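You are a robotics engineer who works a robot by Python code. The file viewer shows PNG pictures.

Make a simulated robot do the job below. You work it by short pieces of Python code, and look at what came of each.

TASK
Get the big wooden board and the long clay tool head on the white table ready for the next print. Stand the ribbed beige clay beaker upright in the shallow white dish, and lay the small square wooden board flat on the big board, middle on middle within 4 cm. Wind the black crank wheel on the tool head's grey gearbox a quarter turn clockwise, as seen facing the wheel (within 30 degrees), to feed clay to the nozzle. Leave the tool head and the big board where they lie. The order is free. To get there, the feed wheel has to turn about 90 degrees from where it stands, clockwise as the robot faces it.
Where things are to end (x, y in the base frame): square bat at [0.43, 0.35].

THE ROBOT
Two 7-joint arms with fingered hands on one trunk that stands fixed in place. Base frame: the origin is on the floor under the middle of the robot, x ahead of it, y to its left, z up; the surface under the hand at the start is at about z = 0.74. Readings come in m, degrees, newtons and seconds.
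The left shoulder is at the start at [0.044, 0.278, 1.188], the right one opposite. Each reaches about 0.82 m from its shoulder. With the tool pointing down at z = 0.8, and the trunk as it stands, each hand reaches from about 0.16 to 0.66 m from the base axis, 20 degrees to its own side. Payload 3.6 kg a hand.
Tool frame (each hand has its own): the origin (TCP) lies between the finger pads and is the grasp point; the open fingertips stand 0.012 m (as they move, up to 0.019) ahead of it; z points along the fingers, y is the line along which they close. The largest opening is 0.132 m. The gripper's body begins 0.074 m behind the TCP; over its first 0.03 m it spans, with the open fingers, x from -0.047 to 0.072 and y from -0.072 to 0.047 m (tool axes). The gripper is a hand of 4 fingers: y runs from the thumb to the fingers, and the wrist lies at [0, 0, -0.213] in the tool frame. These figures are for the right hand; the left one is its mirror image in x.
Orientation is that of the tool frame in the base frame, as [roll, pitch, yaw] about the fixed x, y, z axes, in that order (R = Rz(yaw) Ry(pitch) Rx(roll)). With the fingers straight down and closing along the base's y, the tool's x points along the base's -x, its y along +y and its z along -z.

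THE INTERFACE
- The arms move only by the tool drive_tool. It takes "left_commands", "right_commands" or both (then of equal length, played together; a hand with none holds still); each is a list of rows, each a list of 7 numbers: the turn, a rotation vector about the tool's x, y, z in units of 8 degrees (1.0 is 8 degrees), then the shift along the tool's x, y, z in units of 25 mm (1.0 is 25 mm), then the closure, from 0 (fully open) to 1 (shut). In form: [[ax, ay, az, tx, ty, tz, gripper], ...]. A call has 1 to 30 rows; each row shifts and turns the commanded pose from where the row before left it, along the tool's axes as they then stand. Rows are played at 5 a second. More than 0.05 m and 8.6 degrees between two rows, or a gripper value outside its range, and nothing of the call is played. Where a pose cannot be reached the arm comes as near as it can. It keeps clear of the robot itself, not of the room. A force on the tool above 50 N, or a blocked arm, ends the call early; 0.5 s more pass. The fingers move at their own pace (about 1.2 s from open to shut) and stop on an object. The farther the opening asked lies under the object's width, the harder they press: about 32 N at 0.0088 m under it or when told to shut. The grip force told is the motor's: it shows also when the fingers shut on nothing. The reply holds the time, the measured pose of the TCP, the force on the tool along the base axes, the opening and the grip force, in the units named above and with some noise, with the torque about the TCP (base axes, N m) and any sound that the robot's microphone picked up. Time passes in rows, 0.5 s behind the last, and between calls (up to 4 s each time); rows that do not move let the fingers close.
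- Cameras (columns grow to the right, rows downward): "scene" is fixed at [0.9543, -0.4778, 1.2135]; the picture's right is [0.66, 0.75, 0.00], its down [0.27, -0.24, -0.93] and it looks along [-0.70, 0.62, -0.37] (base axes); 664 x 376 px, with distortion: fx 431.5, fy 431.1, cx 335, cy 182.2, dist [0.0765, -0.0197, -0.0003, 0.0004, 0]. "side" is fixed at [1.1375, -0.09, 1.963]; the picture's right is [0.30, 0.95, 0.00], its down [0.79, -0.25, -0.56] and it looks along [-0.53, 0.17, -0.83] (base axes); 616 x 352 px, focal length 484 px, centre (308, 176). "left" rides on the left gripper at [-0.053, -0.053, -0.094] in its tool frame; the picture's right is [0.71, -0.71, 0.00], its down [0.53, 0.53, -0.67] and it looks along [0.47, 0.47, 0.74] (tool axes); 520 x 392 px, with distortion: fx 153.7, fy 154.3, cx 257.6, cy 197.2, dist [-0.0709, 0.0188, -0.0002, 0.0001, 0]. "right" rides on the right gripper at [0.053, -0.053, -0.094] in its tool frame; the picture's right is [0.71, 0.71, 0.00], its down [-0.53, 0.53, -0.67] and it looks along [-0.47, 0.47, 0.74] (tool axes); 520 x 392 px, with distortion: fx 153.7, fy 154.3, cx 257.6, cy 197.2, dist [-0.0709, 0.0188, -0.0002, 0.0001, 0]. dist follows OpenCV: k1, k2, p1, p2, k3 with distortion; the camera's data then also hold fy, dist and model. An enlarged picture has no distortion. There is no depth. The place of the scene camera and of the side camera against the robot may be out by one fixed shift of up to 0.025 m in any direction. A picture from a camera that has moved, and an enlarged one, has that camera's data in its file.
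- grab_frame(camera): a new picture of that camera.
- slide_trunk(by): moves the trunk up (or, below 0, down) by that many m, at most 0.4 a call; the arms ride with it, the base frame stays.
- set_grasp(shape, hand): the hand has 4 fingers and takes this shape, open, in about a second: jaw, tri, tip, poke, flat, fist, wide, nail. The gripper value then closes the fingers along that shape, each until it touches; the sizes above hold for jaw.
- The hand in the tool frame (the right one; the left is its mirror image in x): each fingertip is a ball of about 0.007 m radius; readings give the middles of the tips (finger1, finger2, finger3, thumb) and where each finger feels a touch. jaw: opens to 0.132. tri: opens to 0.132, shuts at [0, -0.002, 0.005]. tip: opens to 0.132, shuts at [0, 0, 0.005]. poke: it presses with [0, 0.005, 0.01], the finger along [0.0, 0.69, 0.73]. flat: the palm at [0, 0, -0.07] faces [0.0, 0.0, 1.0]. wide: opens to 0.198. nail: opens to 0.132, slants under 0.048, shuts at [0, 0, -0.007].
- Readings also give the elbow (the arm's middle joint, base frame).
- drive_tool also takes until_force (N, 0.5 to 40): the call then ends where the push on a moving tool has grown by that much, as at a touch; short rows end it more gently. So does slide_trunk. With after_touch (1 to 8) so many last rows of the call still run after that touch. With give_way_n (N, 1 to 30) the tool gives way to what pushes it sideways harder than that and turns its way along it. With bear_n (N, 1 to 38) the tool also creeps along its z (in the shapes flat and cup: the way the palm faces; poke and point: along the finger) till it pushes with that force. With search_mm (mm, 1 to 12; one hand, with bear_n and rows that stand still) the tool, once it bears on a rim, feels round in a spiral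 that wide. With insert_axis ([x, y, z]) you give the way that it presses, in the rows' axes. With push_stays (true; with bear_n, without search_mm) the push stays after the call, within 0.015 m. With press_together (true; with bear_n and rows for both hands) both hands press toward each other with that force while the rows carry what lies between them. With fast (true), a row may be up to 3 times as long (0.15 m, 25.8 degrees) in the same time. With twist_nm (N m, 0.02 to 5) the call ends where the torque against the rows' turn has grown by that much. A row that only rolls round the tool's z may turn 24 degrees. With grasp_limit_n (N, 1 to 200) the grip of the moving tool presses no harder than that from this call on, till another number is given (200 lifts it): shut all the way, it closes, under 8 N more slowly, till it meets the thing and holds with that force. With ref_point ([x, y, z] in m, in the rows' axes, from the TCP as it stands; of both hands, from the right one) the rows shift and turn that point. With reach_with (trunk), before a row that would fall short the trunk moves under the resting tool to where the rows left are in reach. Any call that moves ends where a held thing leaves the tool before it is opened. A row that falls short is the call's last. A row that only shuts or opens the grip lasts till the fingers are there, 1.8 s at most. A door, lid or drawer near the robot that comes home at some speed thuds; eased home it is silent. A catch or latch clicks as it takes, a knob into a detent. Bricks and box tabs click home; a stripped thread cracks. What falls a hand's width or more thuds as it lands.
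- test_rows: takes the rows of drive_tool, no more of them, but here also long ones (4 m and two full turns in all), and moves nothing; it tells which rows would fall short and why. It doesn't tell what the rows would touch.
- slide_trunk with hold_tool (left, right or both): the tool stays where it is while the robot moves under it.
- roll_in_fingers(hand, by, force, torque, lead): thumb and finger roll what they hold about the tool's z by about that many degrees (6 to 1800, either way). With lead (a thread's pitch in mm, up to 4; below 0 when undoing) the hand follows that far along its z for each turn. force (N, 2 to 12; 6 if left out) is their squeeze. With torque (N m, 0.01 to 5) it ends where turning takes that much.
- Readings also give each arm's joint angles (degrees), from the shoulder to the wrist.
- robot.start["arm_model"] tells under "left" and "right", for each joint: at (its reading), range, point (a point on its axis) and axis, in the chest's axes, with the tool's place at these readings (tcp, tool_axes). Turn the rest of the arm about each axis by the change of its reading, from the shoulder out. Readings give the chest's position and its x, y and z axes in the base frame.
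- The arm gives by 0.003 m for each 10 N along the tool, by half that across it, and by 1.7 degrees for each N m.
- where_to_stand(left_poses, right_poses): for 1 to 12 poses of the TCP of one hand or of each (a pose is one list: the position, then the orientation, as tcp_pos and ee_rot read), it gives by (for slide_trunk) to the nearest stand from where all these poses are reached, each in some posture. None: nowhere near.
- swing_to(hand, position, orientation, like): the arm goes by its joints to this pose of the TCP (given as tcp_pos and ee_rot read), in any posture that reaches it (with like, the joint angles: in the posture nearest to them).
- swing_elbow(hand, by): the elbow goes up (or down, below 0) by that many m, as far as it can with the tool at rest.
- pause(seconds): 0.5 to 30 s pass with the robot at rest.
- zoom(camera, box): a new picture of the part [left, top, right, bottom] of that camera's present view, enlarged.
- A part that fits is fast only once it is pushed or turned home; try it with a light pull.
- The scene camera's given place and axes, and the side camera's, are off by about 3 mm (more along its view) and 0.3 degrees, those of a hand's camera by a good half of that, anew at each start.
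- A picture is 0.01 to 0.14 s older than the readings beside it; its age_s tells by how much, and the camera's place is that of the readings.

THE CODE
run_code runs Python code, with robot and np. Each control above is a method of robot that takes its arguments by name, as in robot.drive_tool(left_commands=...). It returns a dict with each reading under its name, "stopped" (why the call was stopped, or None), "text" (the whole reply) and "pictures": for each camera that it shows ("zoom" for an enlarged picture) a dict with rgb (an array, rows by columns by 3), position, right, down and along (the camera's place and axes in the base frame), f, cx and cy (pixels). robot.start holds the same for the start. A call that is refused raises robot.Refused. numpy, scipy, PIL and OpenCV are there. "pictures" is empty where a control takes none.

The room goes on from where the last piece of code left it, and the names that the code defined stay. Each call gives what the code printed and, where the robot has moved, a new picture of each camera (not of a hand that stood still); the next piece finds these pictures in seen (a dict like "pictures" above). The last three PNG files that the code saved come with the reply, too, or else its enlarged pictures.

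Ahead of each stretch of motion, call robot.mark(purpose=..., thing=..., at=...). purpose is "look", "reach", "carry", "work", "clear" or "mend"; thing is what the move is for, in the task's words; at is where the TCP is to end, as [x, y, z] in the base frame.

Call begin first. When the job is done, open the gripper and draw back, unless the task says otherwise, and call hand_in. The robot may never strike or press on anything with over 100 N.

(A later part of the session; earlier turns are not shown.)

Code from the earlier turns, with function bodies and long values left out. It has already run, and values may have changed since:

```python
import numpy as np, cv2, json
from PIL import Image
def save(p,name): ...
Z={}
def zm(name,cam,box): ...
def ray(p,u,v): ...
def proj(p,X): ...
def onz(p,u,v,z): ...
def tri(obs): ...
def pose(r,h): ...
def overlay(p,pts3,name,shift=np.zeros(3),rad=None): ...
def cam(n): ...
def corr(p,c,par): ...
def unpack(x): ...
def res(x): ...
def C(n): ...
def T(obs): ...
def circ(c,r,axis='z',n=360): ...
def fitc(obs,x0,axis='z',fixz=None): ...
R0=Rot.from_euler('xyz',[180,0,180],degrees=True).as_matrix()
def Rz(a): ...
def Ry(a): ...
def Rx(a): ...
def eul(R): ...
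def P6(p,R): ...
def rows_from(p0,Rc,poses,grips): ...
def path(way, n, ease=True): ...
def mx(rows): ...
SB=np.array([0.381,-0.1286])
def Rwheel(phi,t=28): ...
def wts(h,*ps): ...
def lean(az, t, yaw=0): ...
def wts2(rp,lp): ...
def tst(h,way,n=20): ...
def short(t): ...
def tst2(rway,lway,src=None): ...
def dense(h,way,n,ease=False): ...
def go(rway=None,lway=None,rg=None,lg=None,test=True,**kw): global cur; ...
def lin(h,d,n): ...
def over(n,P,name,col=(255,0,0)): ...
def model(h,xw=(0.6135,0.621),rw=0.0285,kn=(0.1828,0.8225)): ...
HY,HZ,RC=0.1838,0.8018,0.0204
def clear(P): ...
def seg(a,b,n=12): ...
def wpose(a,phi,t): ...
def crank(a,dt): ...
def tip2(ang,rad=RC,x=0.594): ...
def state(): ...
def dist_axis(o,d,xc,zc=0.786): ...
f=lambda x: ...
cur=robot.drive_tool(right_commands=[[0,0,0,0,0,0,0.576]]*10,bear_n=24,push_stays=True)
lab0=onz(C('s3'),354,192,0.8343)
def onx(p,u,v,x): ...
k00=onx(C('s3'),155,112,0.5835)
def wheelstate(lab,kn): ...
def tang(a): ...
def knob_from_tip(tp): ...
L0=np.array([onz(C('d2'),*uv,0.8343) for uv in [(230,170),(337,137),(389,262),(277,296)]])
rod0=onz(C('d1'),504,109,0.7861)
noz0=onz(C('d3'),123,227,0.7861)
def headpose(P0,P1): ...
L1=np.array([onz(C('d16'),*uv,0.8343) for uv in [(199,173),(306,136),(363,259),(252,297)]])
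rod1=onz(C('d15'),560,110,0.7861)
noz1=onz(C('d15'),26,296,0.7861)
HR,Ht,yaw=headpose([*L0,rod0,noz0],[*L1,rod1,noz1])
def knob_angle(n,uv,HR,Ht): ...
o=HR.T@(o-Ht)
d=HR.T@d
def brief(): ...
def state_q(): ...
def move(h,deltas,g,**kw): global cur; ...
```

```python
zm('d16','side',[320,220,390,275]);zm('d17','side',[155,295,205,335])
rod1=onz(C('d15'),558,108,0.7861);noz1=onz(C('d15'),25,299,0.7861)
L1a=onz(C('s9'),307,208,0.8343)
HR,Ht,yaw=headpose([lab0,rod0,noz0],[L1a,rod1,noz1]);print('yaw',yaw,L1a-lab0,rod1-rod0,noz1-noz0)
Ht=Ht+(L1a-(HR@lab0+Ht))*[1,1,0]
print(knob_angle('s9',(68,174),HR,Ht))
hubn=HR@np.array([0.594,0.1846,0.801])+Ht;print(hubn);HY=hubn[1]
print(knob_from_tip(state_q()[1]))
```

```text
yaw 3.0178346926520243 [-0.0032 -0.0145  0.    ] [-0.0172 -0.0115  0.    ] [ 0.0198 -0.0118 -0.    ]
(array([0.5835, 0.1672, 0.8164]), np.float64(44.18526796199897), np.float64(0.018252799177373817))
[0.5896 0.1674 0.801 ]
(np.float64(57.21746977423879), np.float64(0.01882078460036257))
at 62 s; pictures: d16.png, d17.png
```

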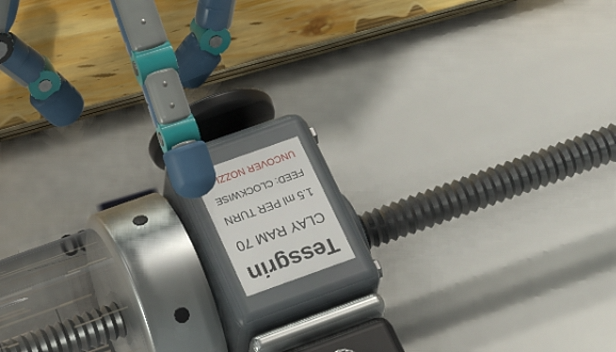

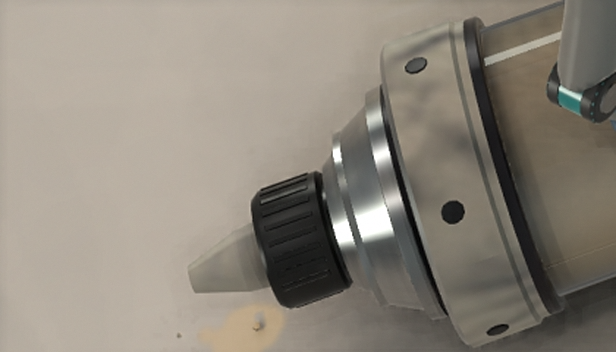

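```python
move('left',[np.array([0,-0.003*min(1,1.6*s),-0.011*s]) for s in np.linspace(0,1,8)[1:]]+[np.array([0,-0.003,-0.011])]*2,0.72,until_force=16)
print(knob_from_tip(state_q()[1]))
zm('s9','scene',[460,215,530,265]);zm('d15','side',[155,215,455,340]);zm('l9','left',[195,135,285,225]);
```

```text
t 64.2 L tcp [0.5914, 0.1327, 0.8106] F [-1.5, 7.6, 0.9] [-0.14, 8.61, 9.6] tip [0.5945 0.1586 0.8053] f2 [0.0001, 0.0257, 0.0068] touch [None, [-0.001, 0.022, 0.005], None, None]
   R tcp [0.6764, -0.1437, 0.8244] F [4.2, -5.4, 36.2] 33 stopped None []
(np.float64(91.17759925622397), np.float64(0.00979044991752283))
at 65 s; pictures: scene, left, side, s9.png, d15.png, l9.png
```

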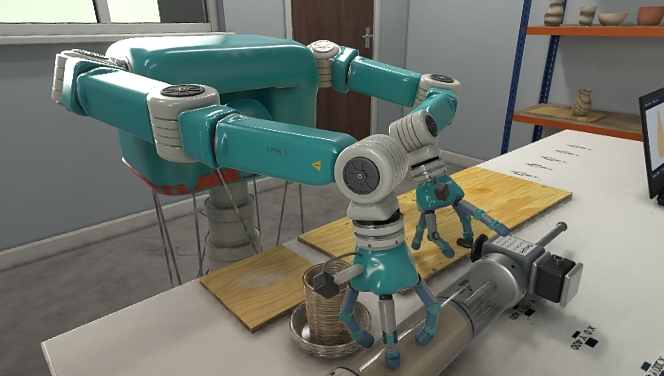

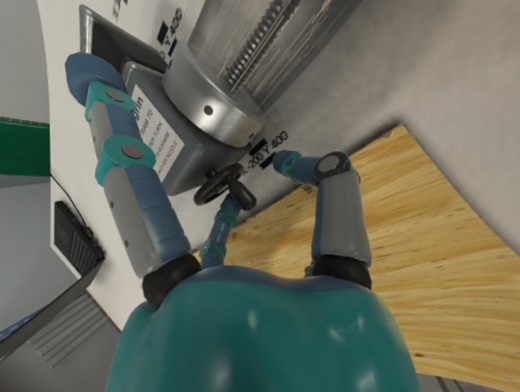

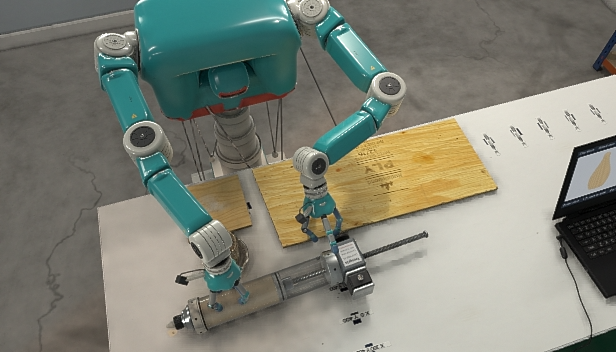

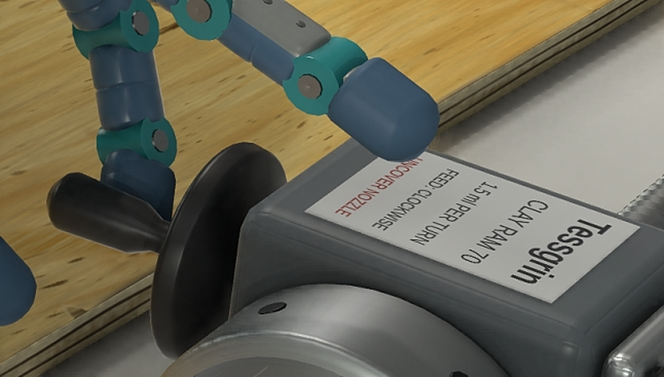

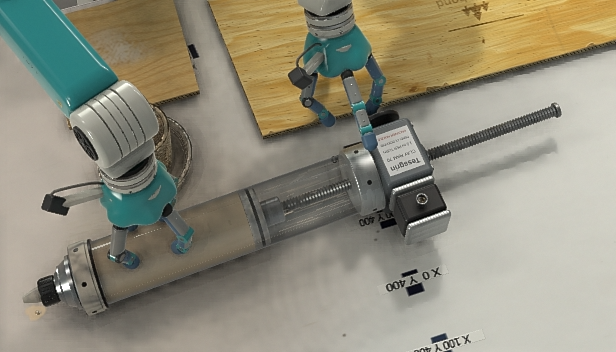

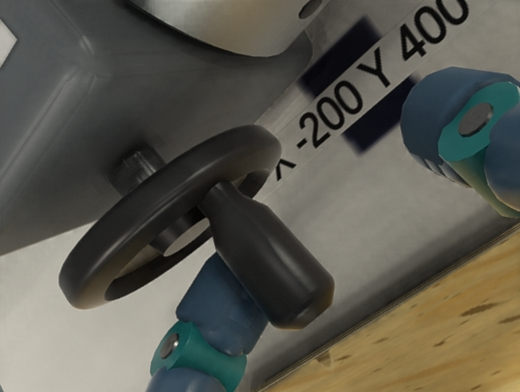

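```python
def headnow(lab,rod,noz):
    rod1=onz(C('d15'),*rod,0.7861);noz1=onz(C('d15'),*noz,0.7861);L1a=onz(C('s9'),*lab,0.8343)
    HR,Ht,yaw=headpose([lab0,rod0,noz0],[L1a,rod1,noz1]);print('yaw',yaw,L1a-lab0,rod1-rod0,noz1-noz0)
    return HR,Ht+(L1a-(HR@lab0+Ht))*[1,1,0]
HR,Ht=headnow((304,210),(557,109),(23,298))
print(knob_angle('s9',(54,197),HR,Ht))
hubn=HR@np.array([0.594,0.1846,0.801])+Ht;print(hubn);HY=hubn[1]
print(T([('s9',54,197),('l9',309,313)]))
def ringover(n,HR,Ht,name,h=None):
    h=k00[1:]-[0,RC] if h is None else h
    im=np.array(Z[n]['rgb']).astype(np.uint8).copy()
    for a in range(0,121,15):
        for x,col in ((0.5835,(255,0,0)),(0.611,(0,255,0))):
            P=HR@np.array([x,h[0]-RC*np.sin(np.radians(a)),h[1]+RC*np.cos(np.radians(a))])+Ht
            q=proj(C(n),P)[0];q=(int(round(q[0])),int(round(q[1])));cv2.circle(im,q,2,col,-1);cv2.putText(im,str(a),(q[0]+3,q[1]+3),0,0.35,col,1)
    Image.fromarray(im).save(name)
ringover('s9',HR,Ht,'o1.png');ringover('l9',HR,Ht,'o2.png',h=(0.1846,0.801));ringover('s3',np.eye(3),np.zeros(3),'o3.png')
```

```text
yaw 2.783781938944906 [-0.0032 -0.0158  0.    ] [-0.0163 -0.0134  0.    ] [ 0.0179 -0.0138 -0.    ]
(array([0.5835, 0.1628, 0.8123]), np.float64(62.32133870105078), np.float64(0.01938666770628769))
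[0.5897 0.1663 0.801 ]
(array([0.581 , 0.1446, 0.8127]), array([0.0011, 0.0011]))
at 65 s; pictures: o1.png, o2.png, o3.png
```

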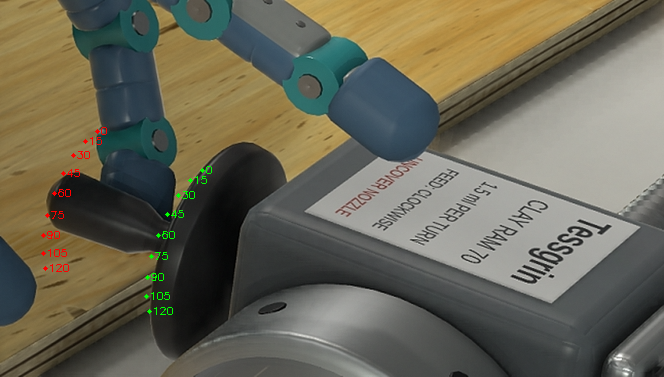

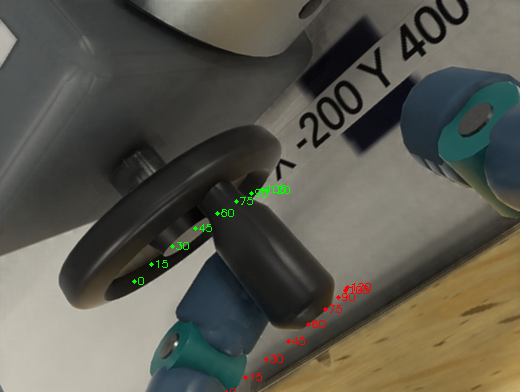

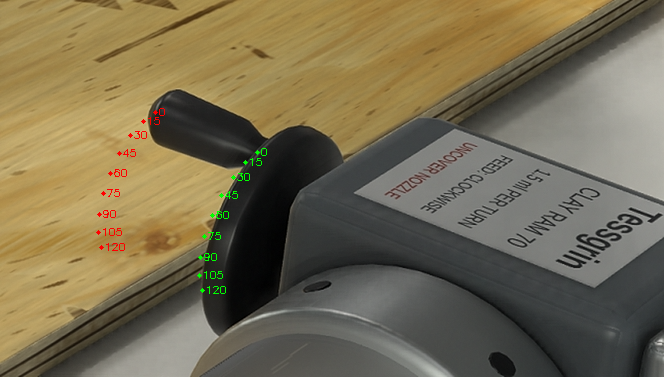

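```python
robot.mark(purpose='mend',thing='black crank wheel',at=[0.590,0.129,0.829])
move('left',[[0,0.004,0.002],[-0.0005,0.007,0.007],[-0.001,0.007,0.013],[-0.0015,0.005,0.018],[-0.002,0.002,0.0195],[-0.002,0.001,0.0195],[-0.002,0.001,0.0195]],0.72)
zm('s9','scene',[460,215,530,265]);zm('l9','left',[195,125,285,215]);
```

```text
t 67.0 L tcp [0.5911, 0.1284, 0.8281] F [0.1, 0.7, -0.1] None tip [0.5929 0.1538 0.8233] f2 [0.0009, 0.0253, 0.0055] touch None
   R tcp [0.6764, -0.1428, 0.824] F [4.1, -2.4, 36.1] 33 stopped None []
at 67 s; pictures: scene, left, side, s9.png, l9.png
```

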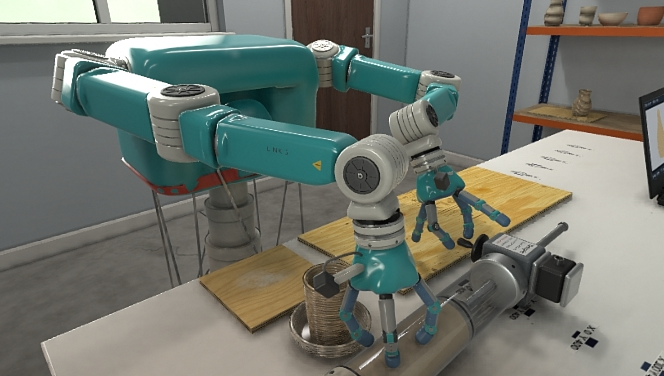

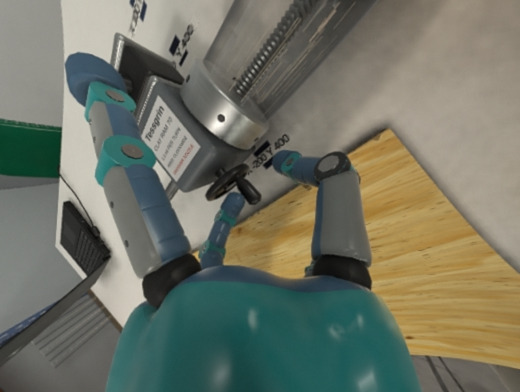

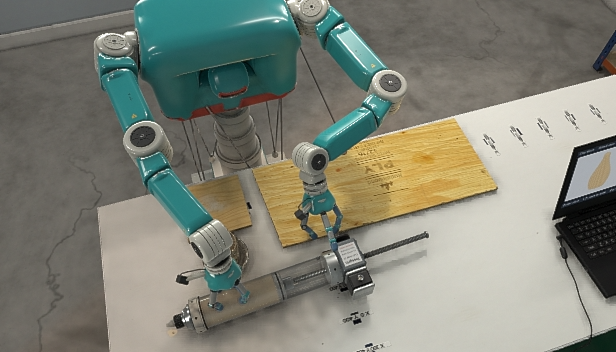

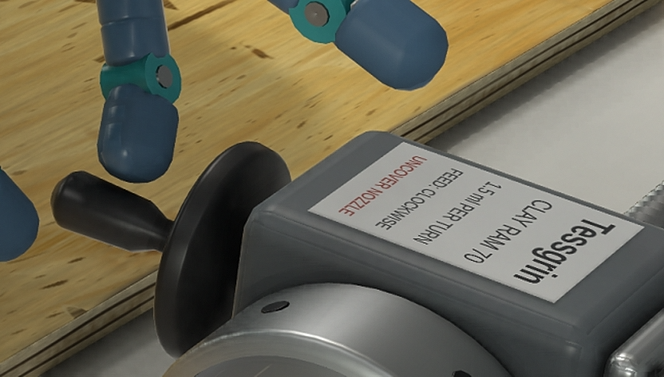

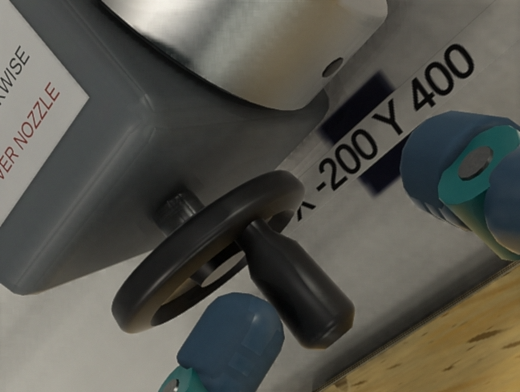

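```python
robot.mark(purpose='work',thing='black crank wheel',at=[0.590,0.122,0.817])
w=np.array([[0,0,0],[-0.001,-0.006,-0.0065],[-0.001,-0.0088,-0.016]])
ds=[[np.interp(s,[0,4,10],w[:,i]) for i in range(3)] for s in [1,2,3,4,5,6,7,8,9,10,10,10]]
move('left',ds,0.72,until_force=24)
zm('s9','scene',[460,215,530,265]);zm('d15','side',[155,215,455,340]);zm('l9','left',[195,125,285,215]);
```

```text
t 69.9 L tcp [0.5913, 0.1267, 0.8177] F [-0.3, 9.9, 12.0] [-0.25, 9.68, 11.22] tip [0.5948 0.1555 0.8136] f2 [-0.0008, 0.0286, 0.0063] touch [None, [0.0018, 0.0263, 0.01], None, None]
   R tcp [0.6765, -0.1432, 0.824] F [7.7, -4.4, 35.5] 33 stopped None []
at 71 s; pictures: scene, left, side, s9.png, d15.png, l9.png
```

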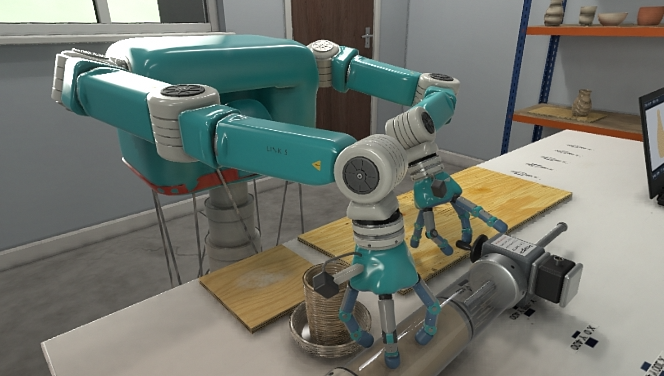

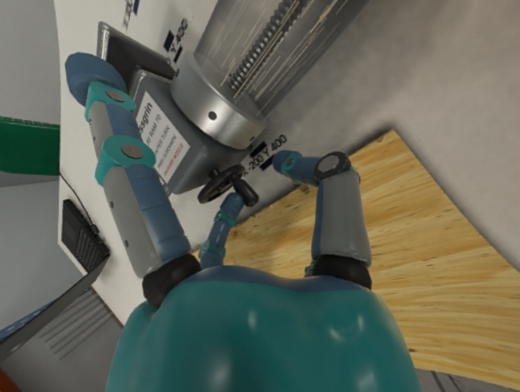

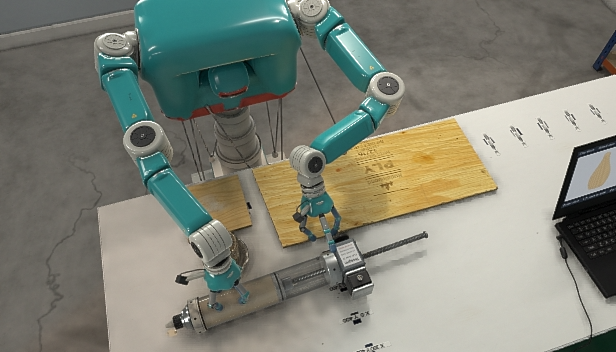

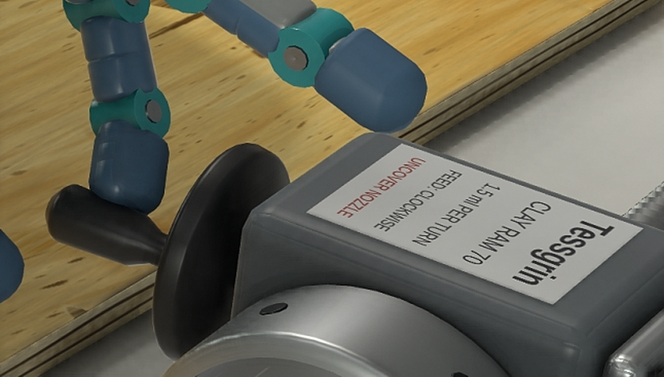

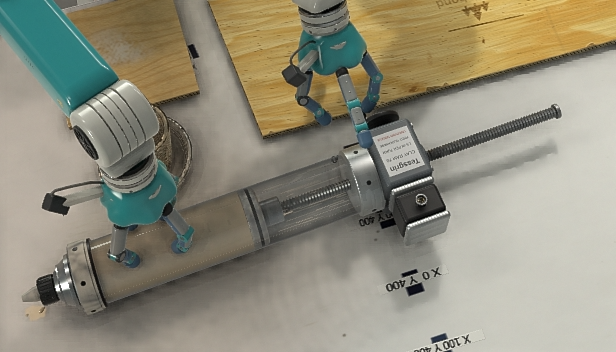

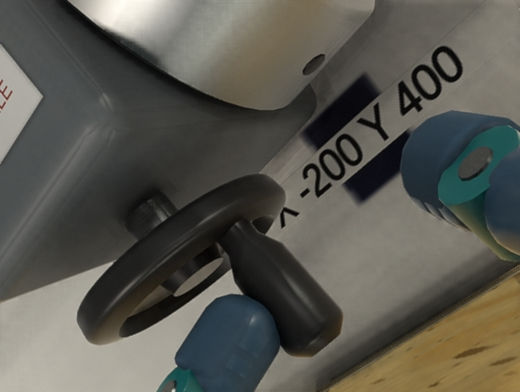

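```python
move('left',[np.array([0,-0.0008,-0.0075])*s for s in (0.2,0.4,0.6,0.8,1,1,1)],0.72,until_force=12)
zm('s9','scene',[460,215,530,265]);zm('d15','side',[155,215,455,340]);zm('l9','left',[195,125,285,215]);
```

```text
t 75.4 L tcp [0.5916, 0.1254, 0.8115] F [-0.3, 9.7, 12.4] [0.29, 9.7, 13.57] tip [0.593  0.1495 0.8093] f2 [0.0, 0.024, 0.0034] touch [None, [0.0008, 0.0213, 0.0063], None, None]
   R tcp [0.6771, -0.1427, 0.8239] F [7.6, -5.5, 31.6] 33 stopped None []
at 77 s; pictures: scene, left, side, s9.png, d15.png, l9.png
```

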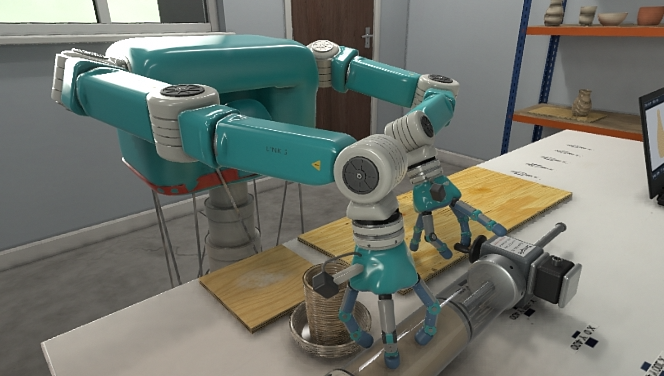

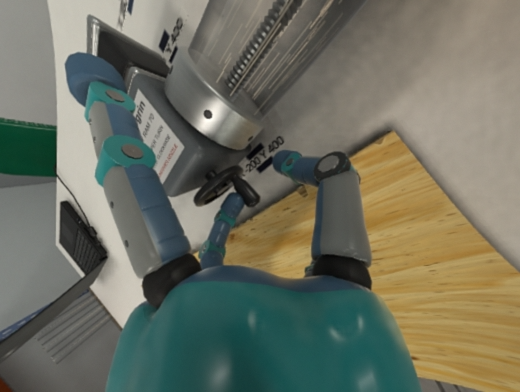

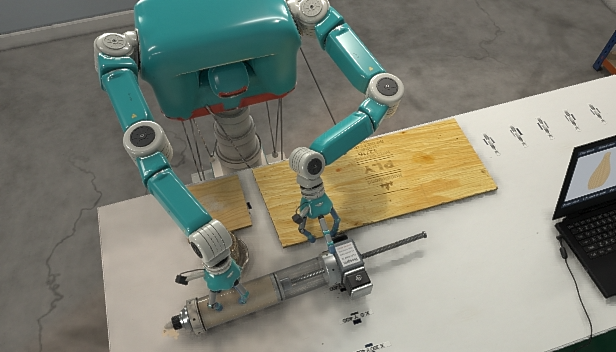

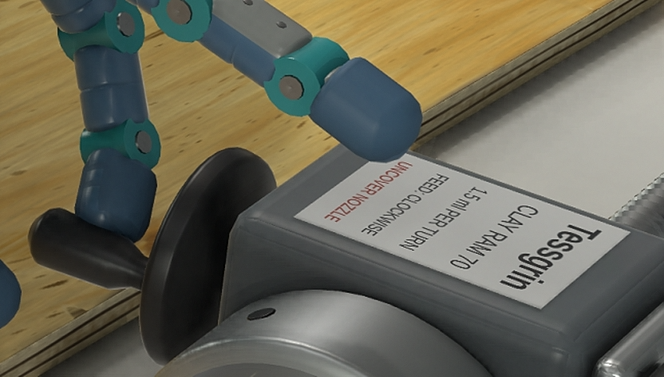

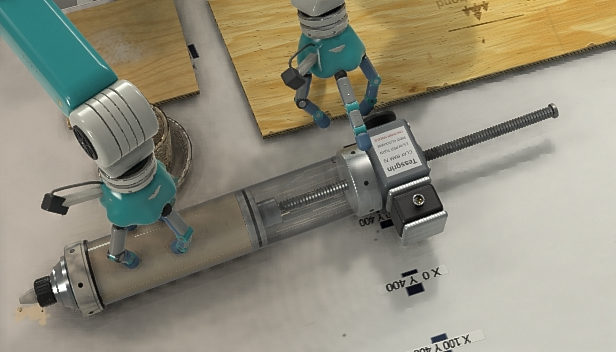

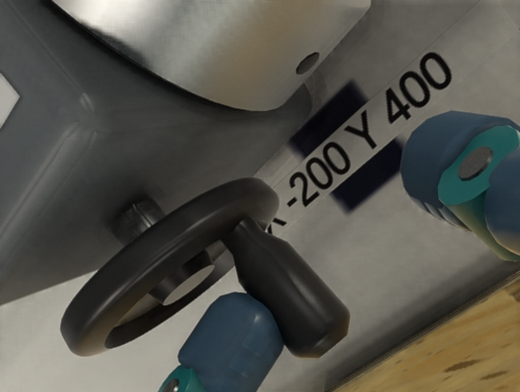

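```python
p,R=pose(cur,'left')
dl=[[0,0.004,0.003],[0,0.010,0.006],[0,0.017,0.005],[0,0.023,0.002],[0,0.027,0.0],[0,0.028,0.0]]
lw=[(p+np.array(d),R) for d in dl];lw+=[lw[-1]]*10
pr,Rr=pose(cur,'right')
rw=[(pr,Rr)]+dense('right',[(pr+[-0.004,0,0.04],Rr),([0.645,-0.175,0.905],Rr),([0.56,-0.27,0.94],Ry(-4)@Rz(22)@R0),([0.45,-0.39,0.95],R0)],15,ease=True)
for a,_ in rw: print(a)
robot.mark(purpose='clear',thing='clay tool head',at=[0.45,-0.39,0.95])
go(rw,lw,[0.576]*4+list(np.linspace(0.5,0,6))+[0]*6,0.72,test=False)
brief();print(state_q())
zm('s9','scene',[460,215,530,265]);zm('d15','side',[155,215,455,340]);zm('l9','left',[215,125,305,215]);
```

```text
[ 0.6771 -0.1427  0.8239]
[ 0.6769 -0.1427  0.8315]
[ 0.6749 -0.1427  0.853 ]
[ 0.6658 -0.1496  0.8816]
[ 0.6473 -0.1723  0.9032]
[ 0.626  -0.1965  0.9172]
[ 0.6074 -0.2174  0.9265]
[ 0.5899 -0.2368  0.933 ]
[ 0.5719 -0.2569  0.9378]
[ 0.5516 -0.2793  0.9413]
[ 0.5304 -0.3026  0.9443]
[ 0.5088 -0.3262  0.9468]
[ 0.4871 -0.3498  0.9487]
[ 0.4679 -0.3707  0.9497]
[ 0.4547 -0.3849  0.95  ]
[ 0.45 -0.39  0.95]
right max step (np.float64(6.3), np.float64(0.0364))
left max step (np.float64(0.0), np.float64(0.0071))
stopped: None
time_s: 81.0
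left_tcp_pos: [0.5892, 0.1466, 0.8055]
left_ee_rot: [179.1, 30.4, 179.9]
left_force: [-0.1, -0.2, -0.2]
left_moment: [0.06, 0.0, 0.01]
left_opening: 0.0382
left_grip_force: 0.1
left_shape: tip
left_fingertips: [[-0.0953, 0.0004, -0.009], [0.0003, 0.0254, 0.0053], [0.0958, -0.0004, -0.0093], [0.0002, -0.0248, 0.0044]]
left_joint angles: [73.0, 40.4, -68.7, 93.3, -130.6, 76.7, -19.8]
left_elbow: [0.3362, 0.3957, 1.0116]
right_tcp_pos: [0.4475, -0.3897, 0.9423]
right_ee_rot: [179.9, -2.3, -179.8]
right_force: [0.0, -0.1, 0.9]
right_moment: [0.03, 0.01, 0.01]
right_opening: 0.1314
right_grip_force: 0.0
right_shape: jaw
right_fingertips: [[0.0734, 0.0005, 0.0054], [0.0002, 0.0726, 0.0059], [-0.0728, 0.0004, 0.0048], [-0.0002, -0.0723, 0.0044]]
right_joint angles: [75.6, 82.0, -58.3, 102.1, 100.9, -97.5, -51.7]
right_elbow: [0.2129, -0.5438, 1.1188]
left joints allow a turn about the tool's z of: [170.0, -220.0]
right joints allow a turn about the tool's z of: [220.0, -120.0]
trunk travel left (down, up): [-0.336, 0.34]
chest position: [0.0157, -0.0006, 1.0607]
chest axes: [[0.9975, 0.0001, -0.0701], [-0.0001, 1.0, 0.0], [0.0701, 0.0, 0.9975]]
t 81.0 L tcp [0.5892, 0.1466, 0.8055] F [-0.1, -0.2, -0.2] None tip [0.5915 0.1721 0.8011] f2 [0.0003, 0.0254, 0.0053] touch None
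   R tcp [0.4475, -0.3897, 0.9423] F [0.0, -0.1, 0.9] None stopped None []
[[0.6668 0.1467 0.8615]
 [0.5915 0.1721 0.8011]
 [0.5019 0.1462 0.765 ]
 [0.5914 0.1219 0.8013]]
at 81 s; pictures: scene, right, left, side, s9.png, d15.png, l9.png
```

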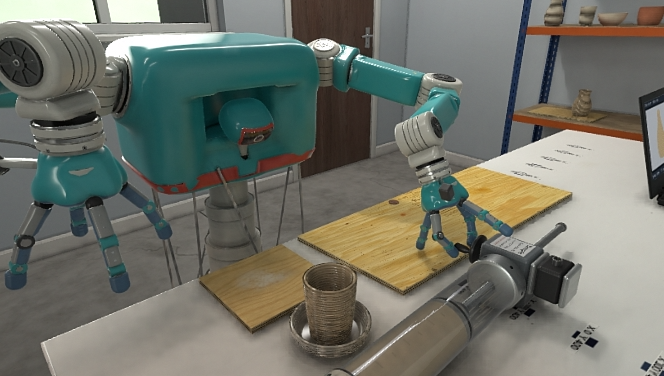

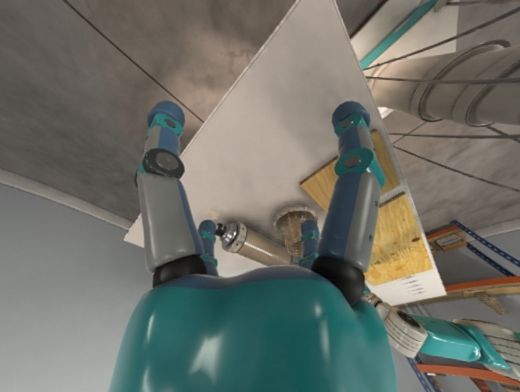

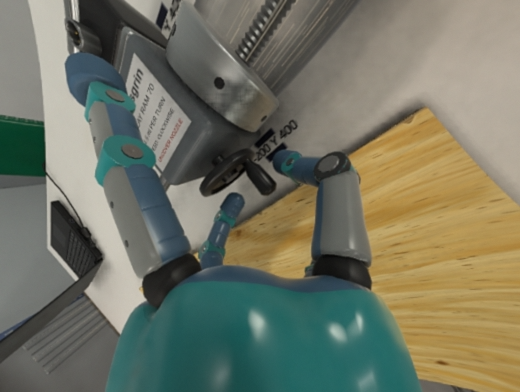

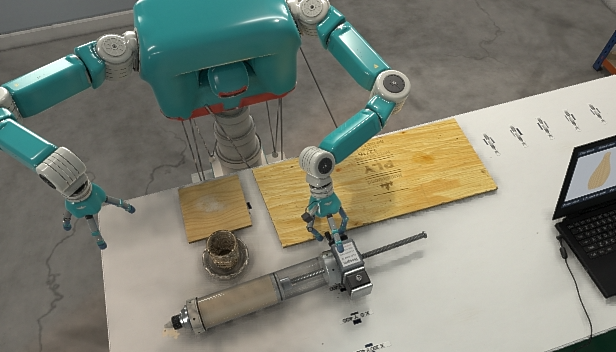

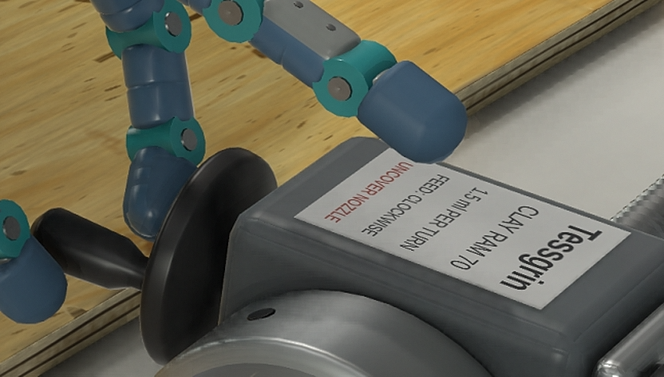

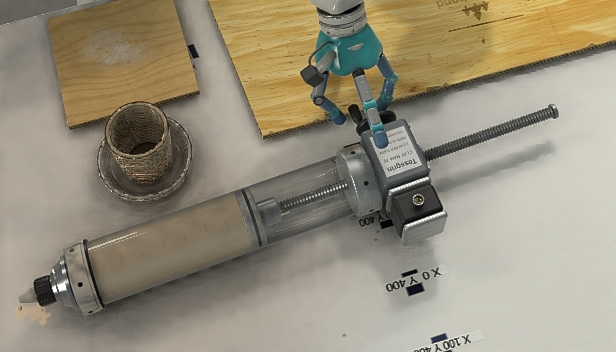

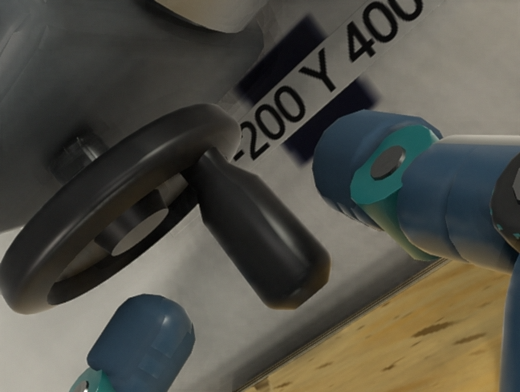

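```python
HR,Ht=headnow((294,216),(554,111),(20,300))
print(knob_angle('s9',(36,236),HR,Ht))
print('hub',HR@np.array([0.594,0.1846,0.801])+Ht,'centre shift',HR@np.array([0.674,0.03,0.786])+Ht-np.array([0.674,0.03,0.786]))
print(T([('s9',36,236),('l9',311,288)]))
ringover('s9',HR,Ht,'o1.png')
zm('d17','side',[150,305,200,345])
```

```text
yaw 2.793791546775527 [-0.0033 -0.0199  0.    ] [-0.0148 -0.0183  0.    ] [ 0.0192 -0.0175 -0.    ]
(array([0.5835, 0.1608, 0.804 ]), np.float64(87.82236479776583), np.float64(0.019142768108121648))
hub [0.5896 0.1622 0.801 ] centre shift [ 0.003  -0.0184  0.    ]
(array([0.5796, 0.1412, 0.8025]), array([0.0011, 0.0011]))
at 81 s; pictures: o1.png, d17.png
```

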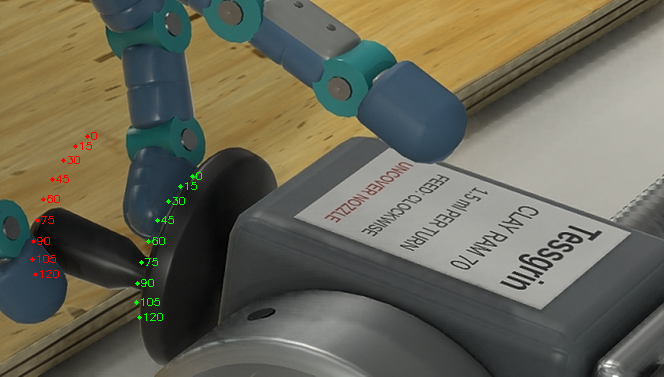

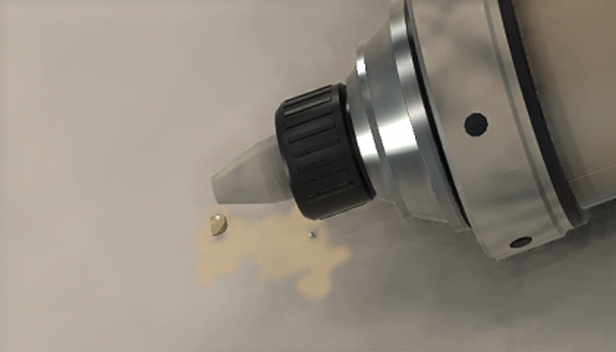

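```python
robot.mark(purpose='mend',thing='clay tool head',at=[0.590,0.172,0.806])
d=np.array([0.001,0.033,0.0008])
move('left',[d*s for s in (0.08,0.19,0.3,0.41,0.52,0.63,0.74,0.85,0.94,1,1,1,1)],0.72,until_force=22)
print(cur['left_fingertips'],state_q())
zm('s9','scene',[460,215,530,265]);zm('d15','side',[155,215,455,340]);zm('l9','left',[215,125,305,215]);
```

```text
t 83.8 L tcp [0.59, 0.1764, 0.8053] F [2.0, -8.4, -2.5] [2.53, -7.83, -2.59] tip [0.5924 0.2019 0.8008] f2 [0.0003, 0.0254, 0.0053] touch [None, None, None, [-0.0007, -0.0191, 0.0049]]
   R tcp [0.4485, -0.389, 0.941] F [-0.4, 0.0, 0.5] None stopped None []
[[-0.0953, 0.0004, -0.009], [0.0003, 0.0254, 0.0053], [0.0958, -0.0004, -0.0093], [0.0004, -0.0225, 0.0047]] [[0.6677 0.1763 0.8612]
 [0.5924 0.2019 0.8008]
 [0.5026 0.1763 0.765 ]
 [0.592  0.1539 0.8008]]
at 84 s; pictures: scene, left, side, s9.png, d15.png, l9.png
```

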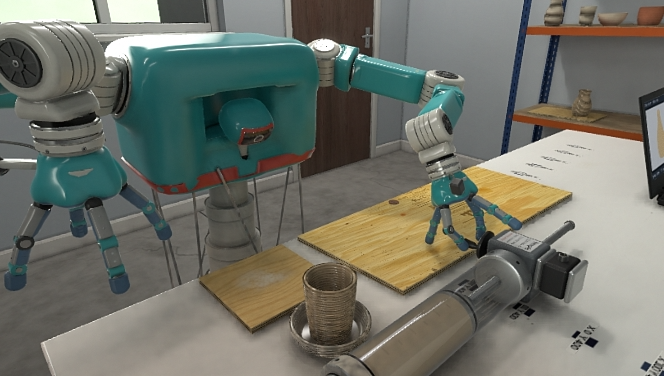

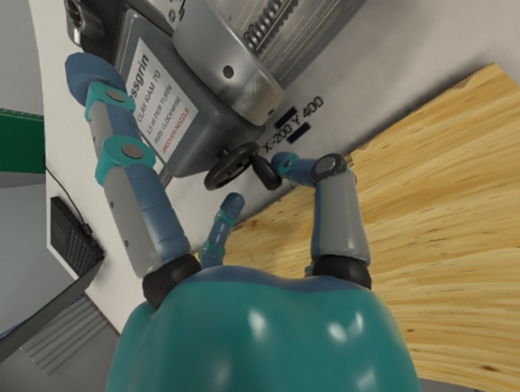

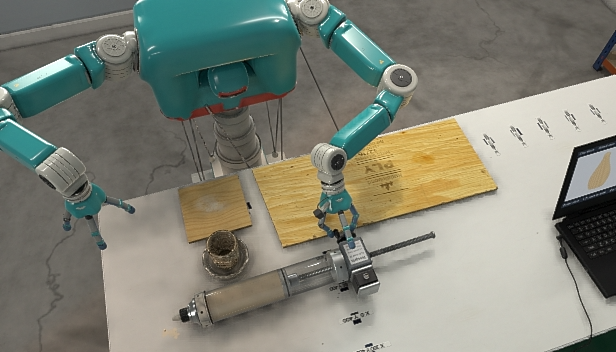

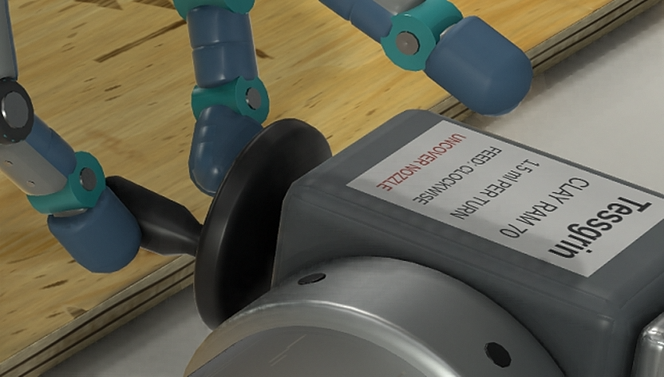

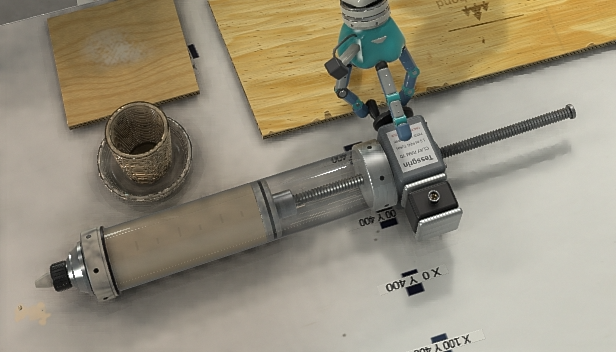

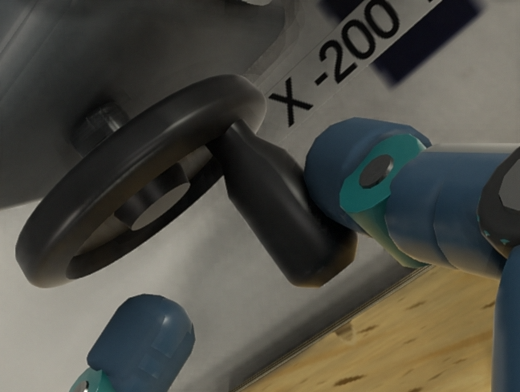

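```python
p,R=pose(cur,'left')
YAW=12;Rs=lean(0,0,YAW)
robot.mark(purpose='clear',thing='black crank wheel',at=[0.55,0.165,0.875])
p1=p+[0,-0.011,0.002]
lw=[(p+[0,-0.006,0.0005],R),(p1,R)]+path([(p1,R),(p1-R[:,2]*0.04,R),([0.535,0.14,0.885],Ry(-22)@R0),([0.44,-0.02,0.89],Ry(-6)@Rz(9)@R0),([*SB,0.835],Rs)],18)
for a,_ in lw: print(a)
t=tst2(None,lw+[([*SB,z],Rs) for z in (0.80,0.77,0.75,0.735,0.725)]);print(t)
```

```text
[0.59   0.1704 0.8058]
[0.59   0.1654 0.8073]
[0.5875 0.1654 0.812 ]
[0.5801 0.1653 0.8254]
[0.5676 0.1648 0.8452]
[0.554  0.1578 0.8667]
[0.5399 0.1448 0.8831]
[0.5221 0.1255 0.8864]
[0.5063 0.1025 0.8877]
[0.4919 0.0781 0.8886]
[0.4784 0.0529 0.8893]
[0.4651 0.0272 0.8897]
[0.4516 0.0013 0.8899]
[ 0.4374 -0.0246  0.8898]
[ 0.4232 -0.0501  0.8841]
[ 0.4099 -0.0743  0.8724]
[ 0.3982 -0.0961  0.8585]
[ 0.389  -0.1134  0.8462]
[ 0.3831 -0.1247  0.8379]
[ 0.381  -0.1286  0.835 ]
['every row is in reach']
at 84 s; pictures: scene, side
```

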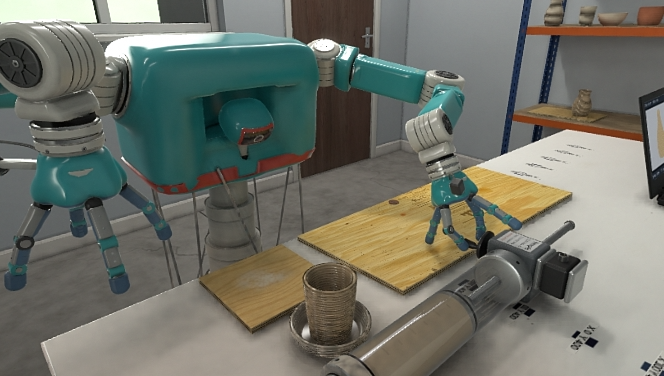

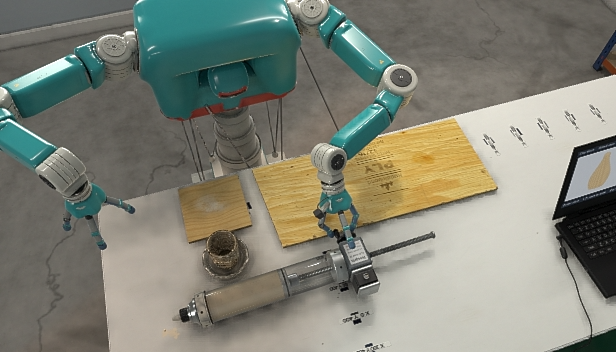

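```python
robot.mark(purpose='reach',thing='small square wooden board',at=[0.381,-0.1286,0.729])
go(None,lw,None,[0.72]*7+list(np.linspace(0.65,0,9))+[0]*4,test=False)
cur=robot.set_grasp(shape='wide',hand='left');print(cur['text'])
zm('s11','scene',[185,150,385,340]);zm('s9','scene',[460,215,530,265]);zm('d15','side',[155,215,455,340])
```

```text
left max step (np.float64(4.3), np.float64(0.03))
stopped: None
time_s: 88.2
left_tcp_pos: [0.3835, -0.125, 0.8328]
left_ee_rot: [179.7, 0.1, -167.6]
left_force: [-0.6, -0.1, 0.2]
left_moment: [0.02, -0.01, -0.02]
left_opening: 0.1323
left_grip_force: 0.1
left_shape: tip
left_fingertips: [[-0.0953, 0.0004, -0.009], [-0.0002, 0.0725, 0.0038], [0.0958, -0.0004, -0.0093], [-0.0001, -0.0727, 0.0049]]
left_joint angles: [90.5, 0.4, -68.2, 72.5, -99.9, 93.6, 10.5]
left_elbow: [0.3424, 0.1599, 1.035]
right_tcp_pos: [0.4479, -0.3889, 0.9402]
right_ee_rot: [179.9, -2.4, -179.8]
right_force: [0.8, 0.6, 0.2]
right_moment: [0.03, 0.02, -0.03]
right_opening: 0.1314
right_grip_force: 0.1
right_shape: jaw
right_fingertips: [[0.0734, 0.0005, 0.0054], [0.0002, 0.0726, 0.0059], [-0.0728, 0.0004, 0.0048], [-0.0002, -0.0723, 0.0044]]
right_joint angles: [75.7, 82.0, -58.2, 102.1, 101.0, -97.7, -51.7]
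right_elbow: [0.2121, -0.5461, 1.1195]
left joints allow a turn about the tool's z of: [180.0, -160.0]
trunk travel left (down, up): [-0.336, 0.34]
chest position: [0.0147, -0.0001, 1.0587]
chest axes: [[0.9974, 0.0, -0.0714], [0.0, 1.0, 0.0], [0.0714, 0.0, 0.9974]]
time_s: 89.1
left_tcp_pos: [0.3833, -0.1248, 0.8329]
left_ee_rot: [179.8, 0.1, -167.7]
left_force: [-0.5, -1.1, 0.5]
left_moment: [0.0, -0.01, -0.01]
left_opening: 0.191
left_grip_force: 0.0
left_shape: wide
left_fingertips: [[-0.1031, 0.0004, -0.0158], [0.0, 0.1039, -0.017], [0.1037, 0.0001, -0.0156], [0.0001, -0.1007, -0.0148]]
left_joint angles: [90.5, 0.4, -68.2, 72.6, -99.9, 93.6, 10.5]
left_elbow: [0.3424, 0.1599, 1.035]
right_tcp_pos: [0.4478, -0.389, 0.9402]
right_ee_rot: [179.9, -2.4, -179.8]
right_force: [0.0, -0.6, 0.0]
right_moment: [0.0, 0.01, -0.01]
right_opening: 0.1314
right_grip_force: 0.1
right_shape: jaw
right_fingertips: [[0.0734, 0.0005, 0.0054], [0.0002, 0.0726, 0.0059], [-0.0728, 0.0004, 0.0048], [-0.0002, -0.0723, 0.0044]]
right_joint angles: [75.7, 82.0, -58.2, 102.1, 101.0, -97.7, -51.7]
right_elbow: [0.2121, -0.5461, 1.1195]
trunk travel left (down, up): [-0.336, 0.34]
chest position: [0.0147, -0.0002, 1.0587]
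chest axes: [[0.9975, 0.0, -0.0714], [0.0, 1.0, 0.0001], [0.0714, -0.0001, 0.9975]]
at 89 s; pictures: scene, left, side, s11.png, s9.png, d15.png
```

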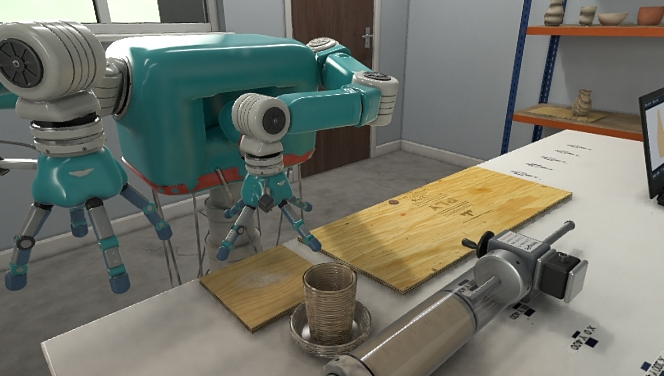

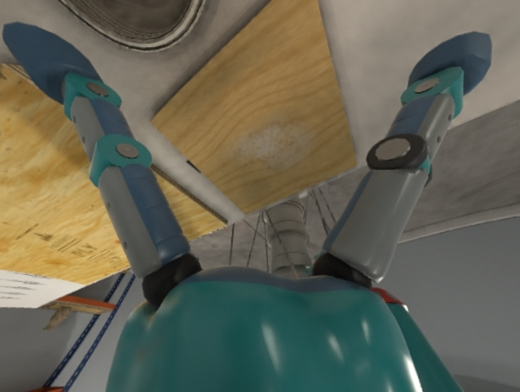

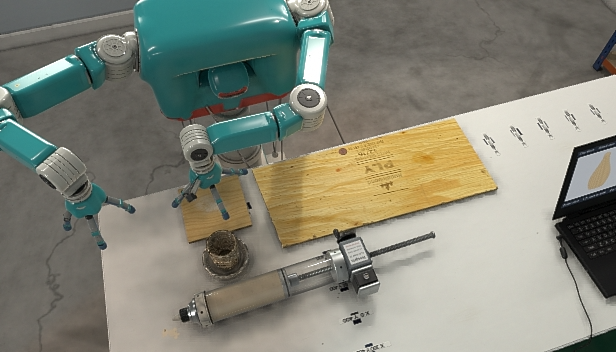

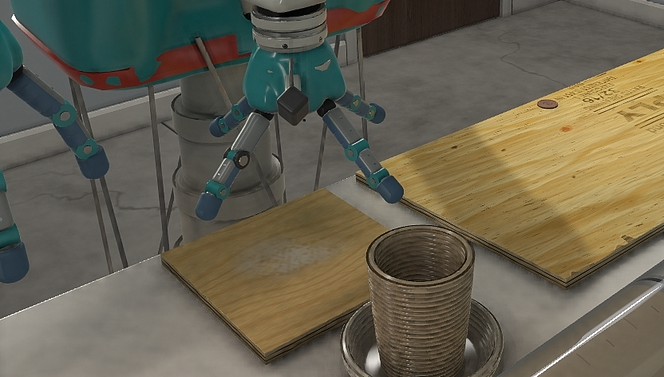

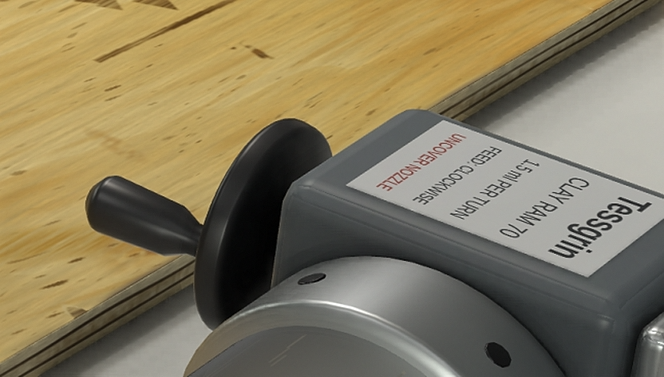

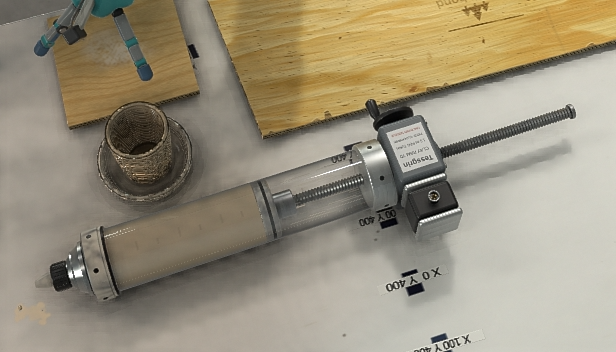

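```python
HR,Ht=headnow((346,184),(571,111),(36,283))
print(knob_angle('s9',(92,203),HR,Ht),'centre shift',HR@np.array([0.674,0.03,0.786])+Ht-np.array([0.674,0.03,0.786]))
robot.mark(purpose='look',thing='small square wooden board',at=[0.383,-0.125,0.833])
cur=robot.drive_tool(left_commands=[[0,0,0,0,0,0,0.11]]);print(cur['left_opening'],cur['left_fingertips'])
zm('s11','scene',[205,165,335,265]);zm('l10','left',[0,0,260,260]);zm('r6','right',[300,150,460,330])
```

```text
yaw 1.0573042717536048 [-0.0031  0.0021  0.    ] [-0.0081  0.0028  0.    ] [ 0.0049  0.0033 -0.    ]
(array([0.5835, 0.1603, 0.8042]), np.float64(87.18200385668548), np.float64(0.01968305441663917)) centre shift [-0.0007  0.0026  0.    ]
0.1758 [[-0.0948, 0.0004, -0.0091], [-0.0001, 0.0925, -0.0083], [0.0952, 0.0, -0.0093], [-0.0002, -0.0951, -0.0112]]
at 91 s; pictures: scene, left, side, s11.png, l10.png, r6.png
```

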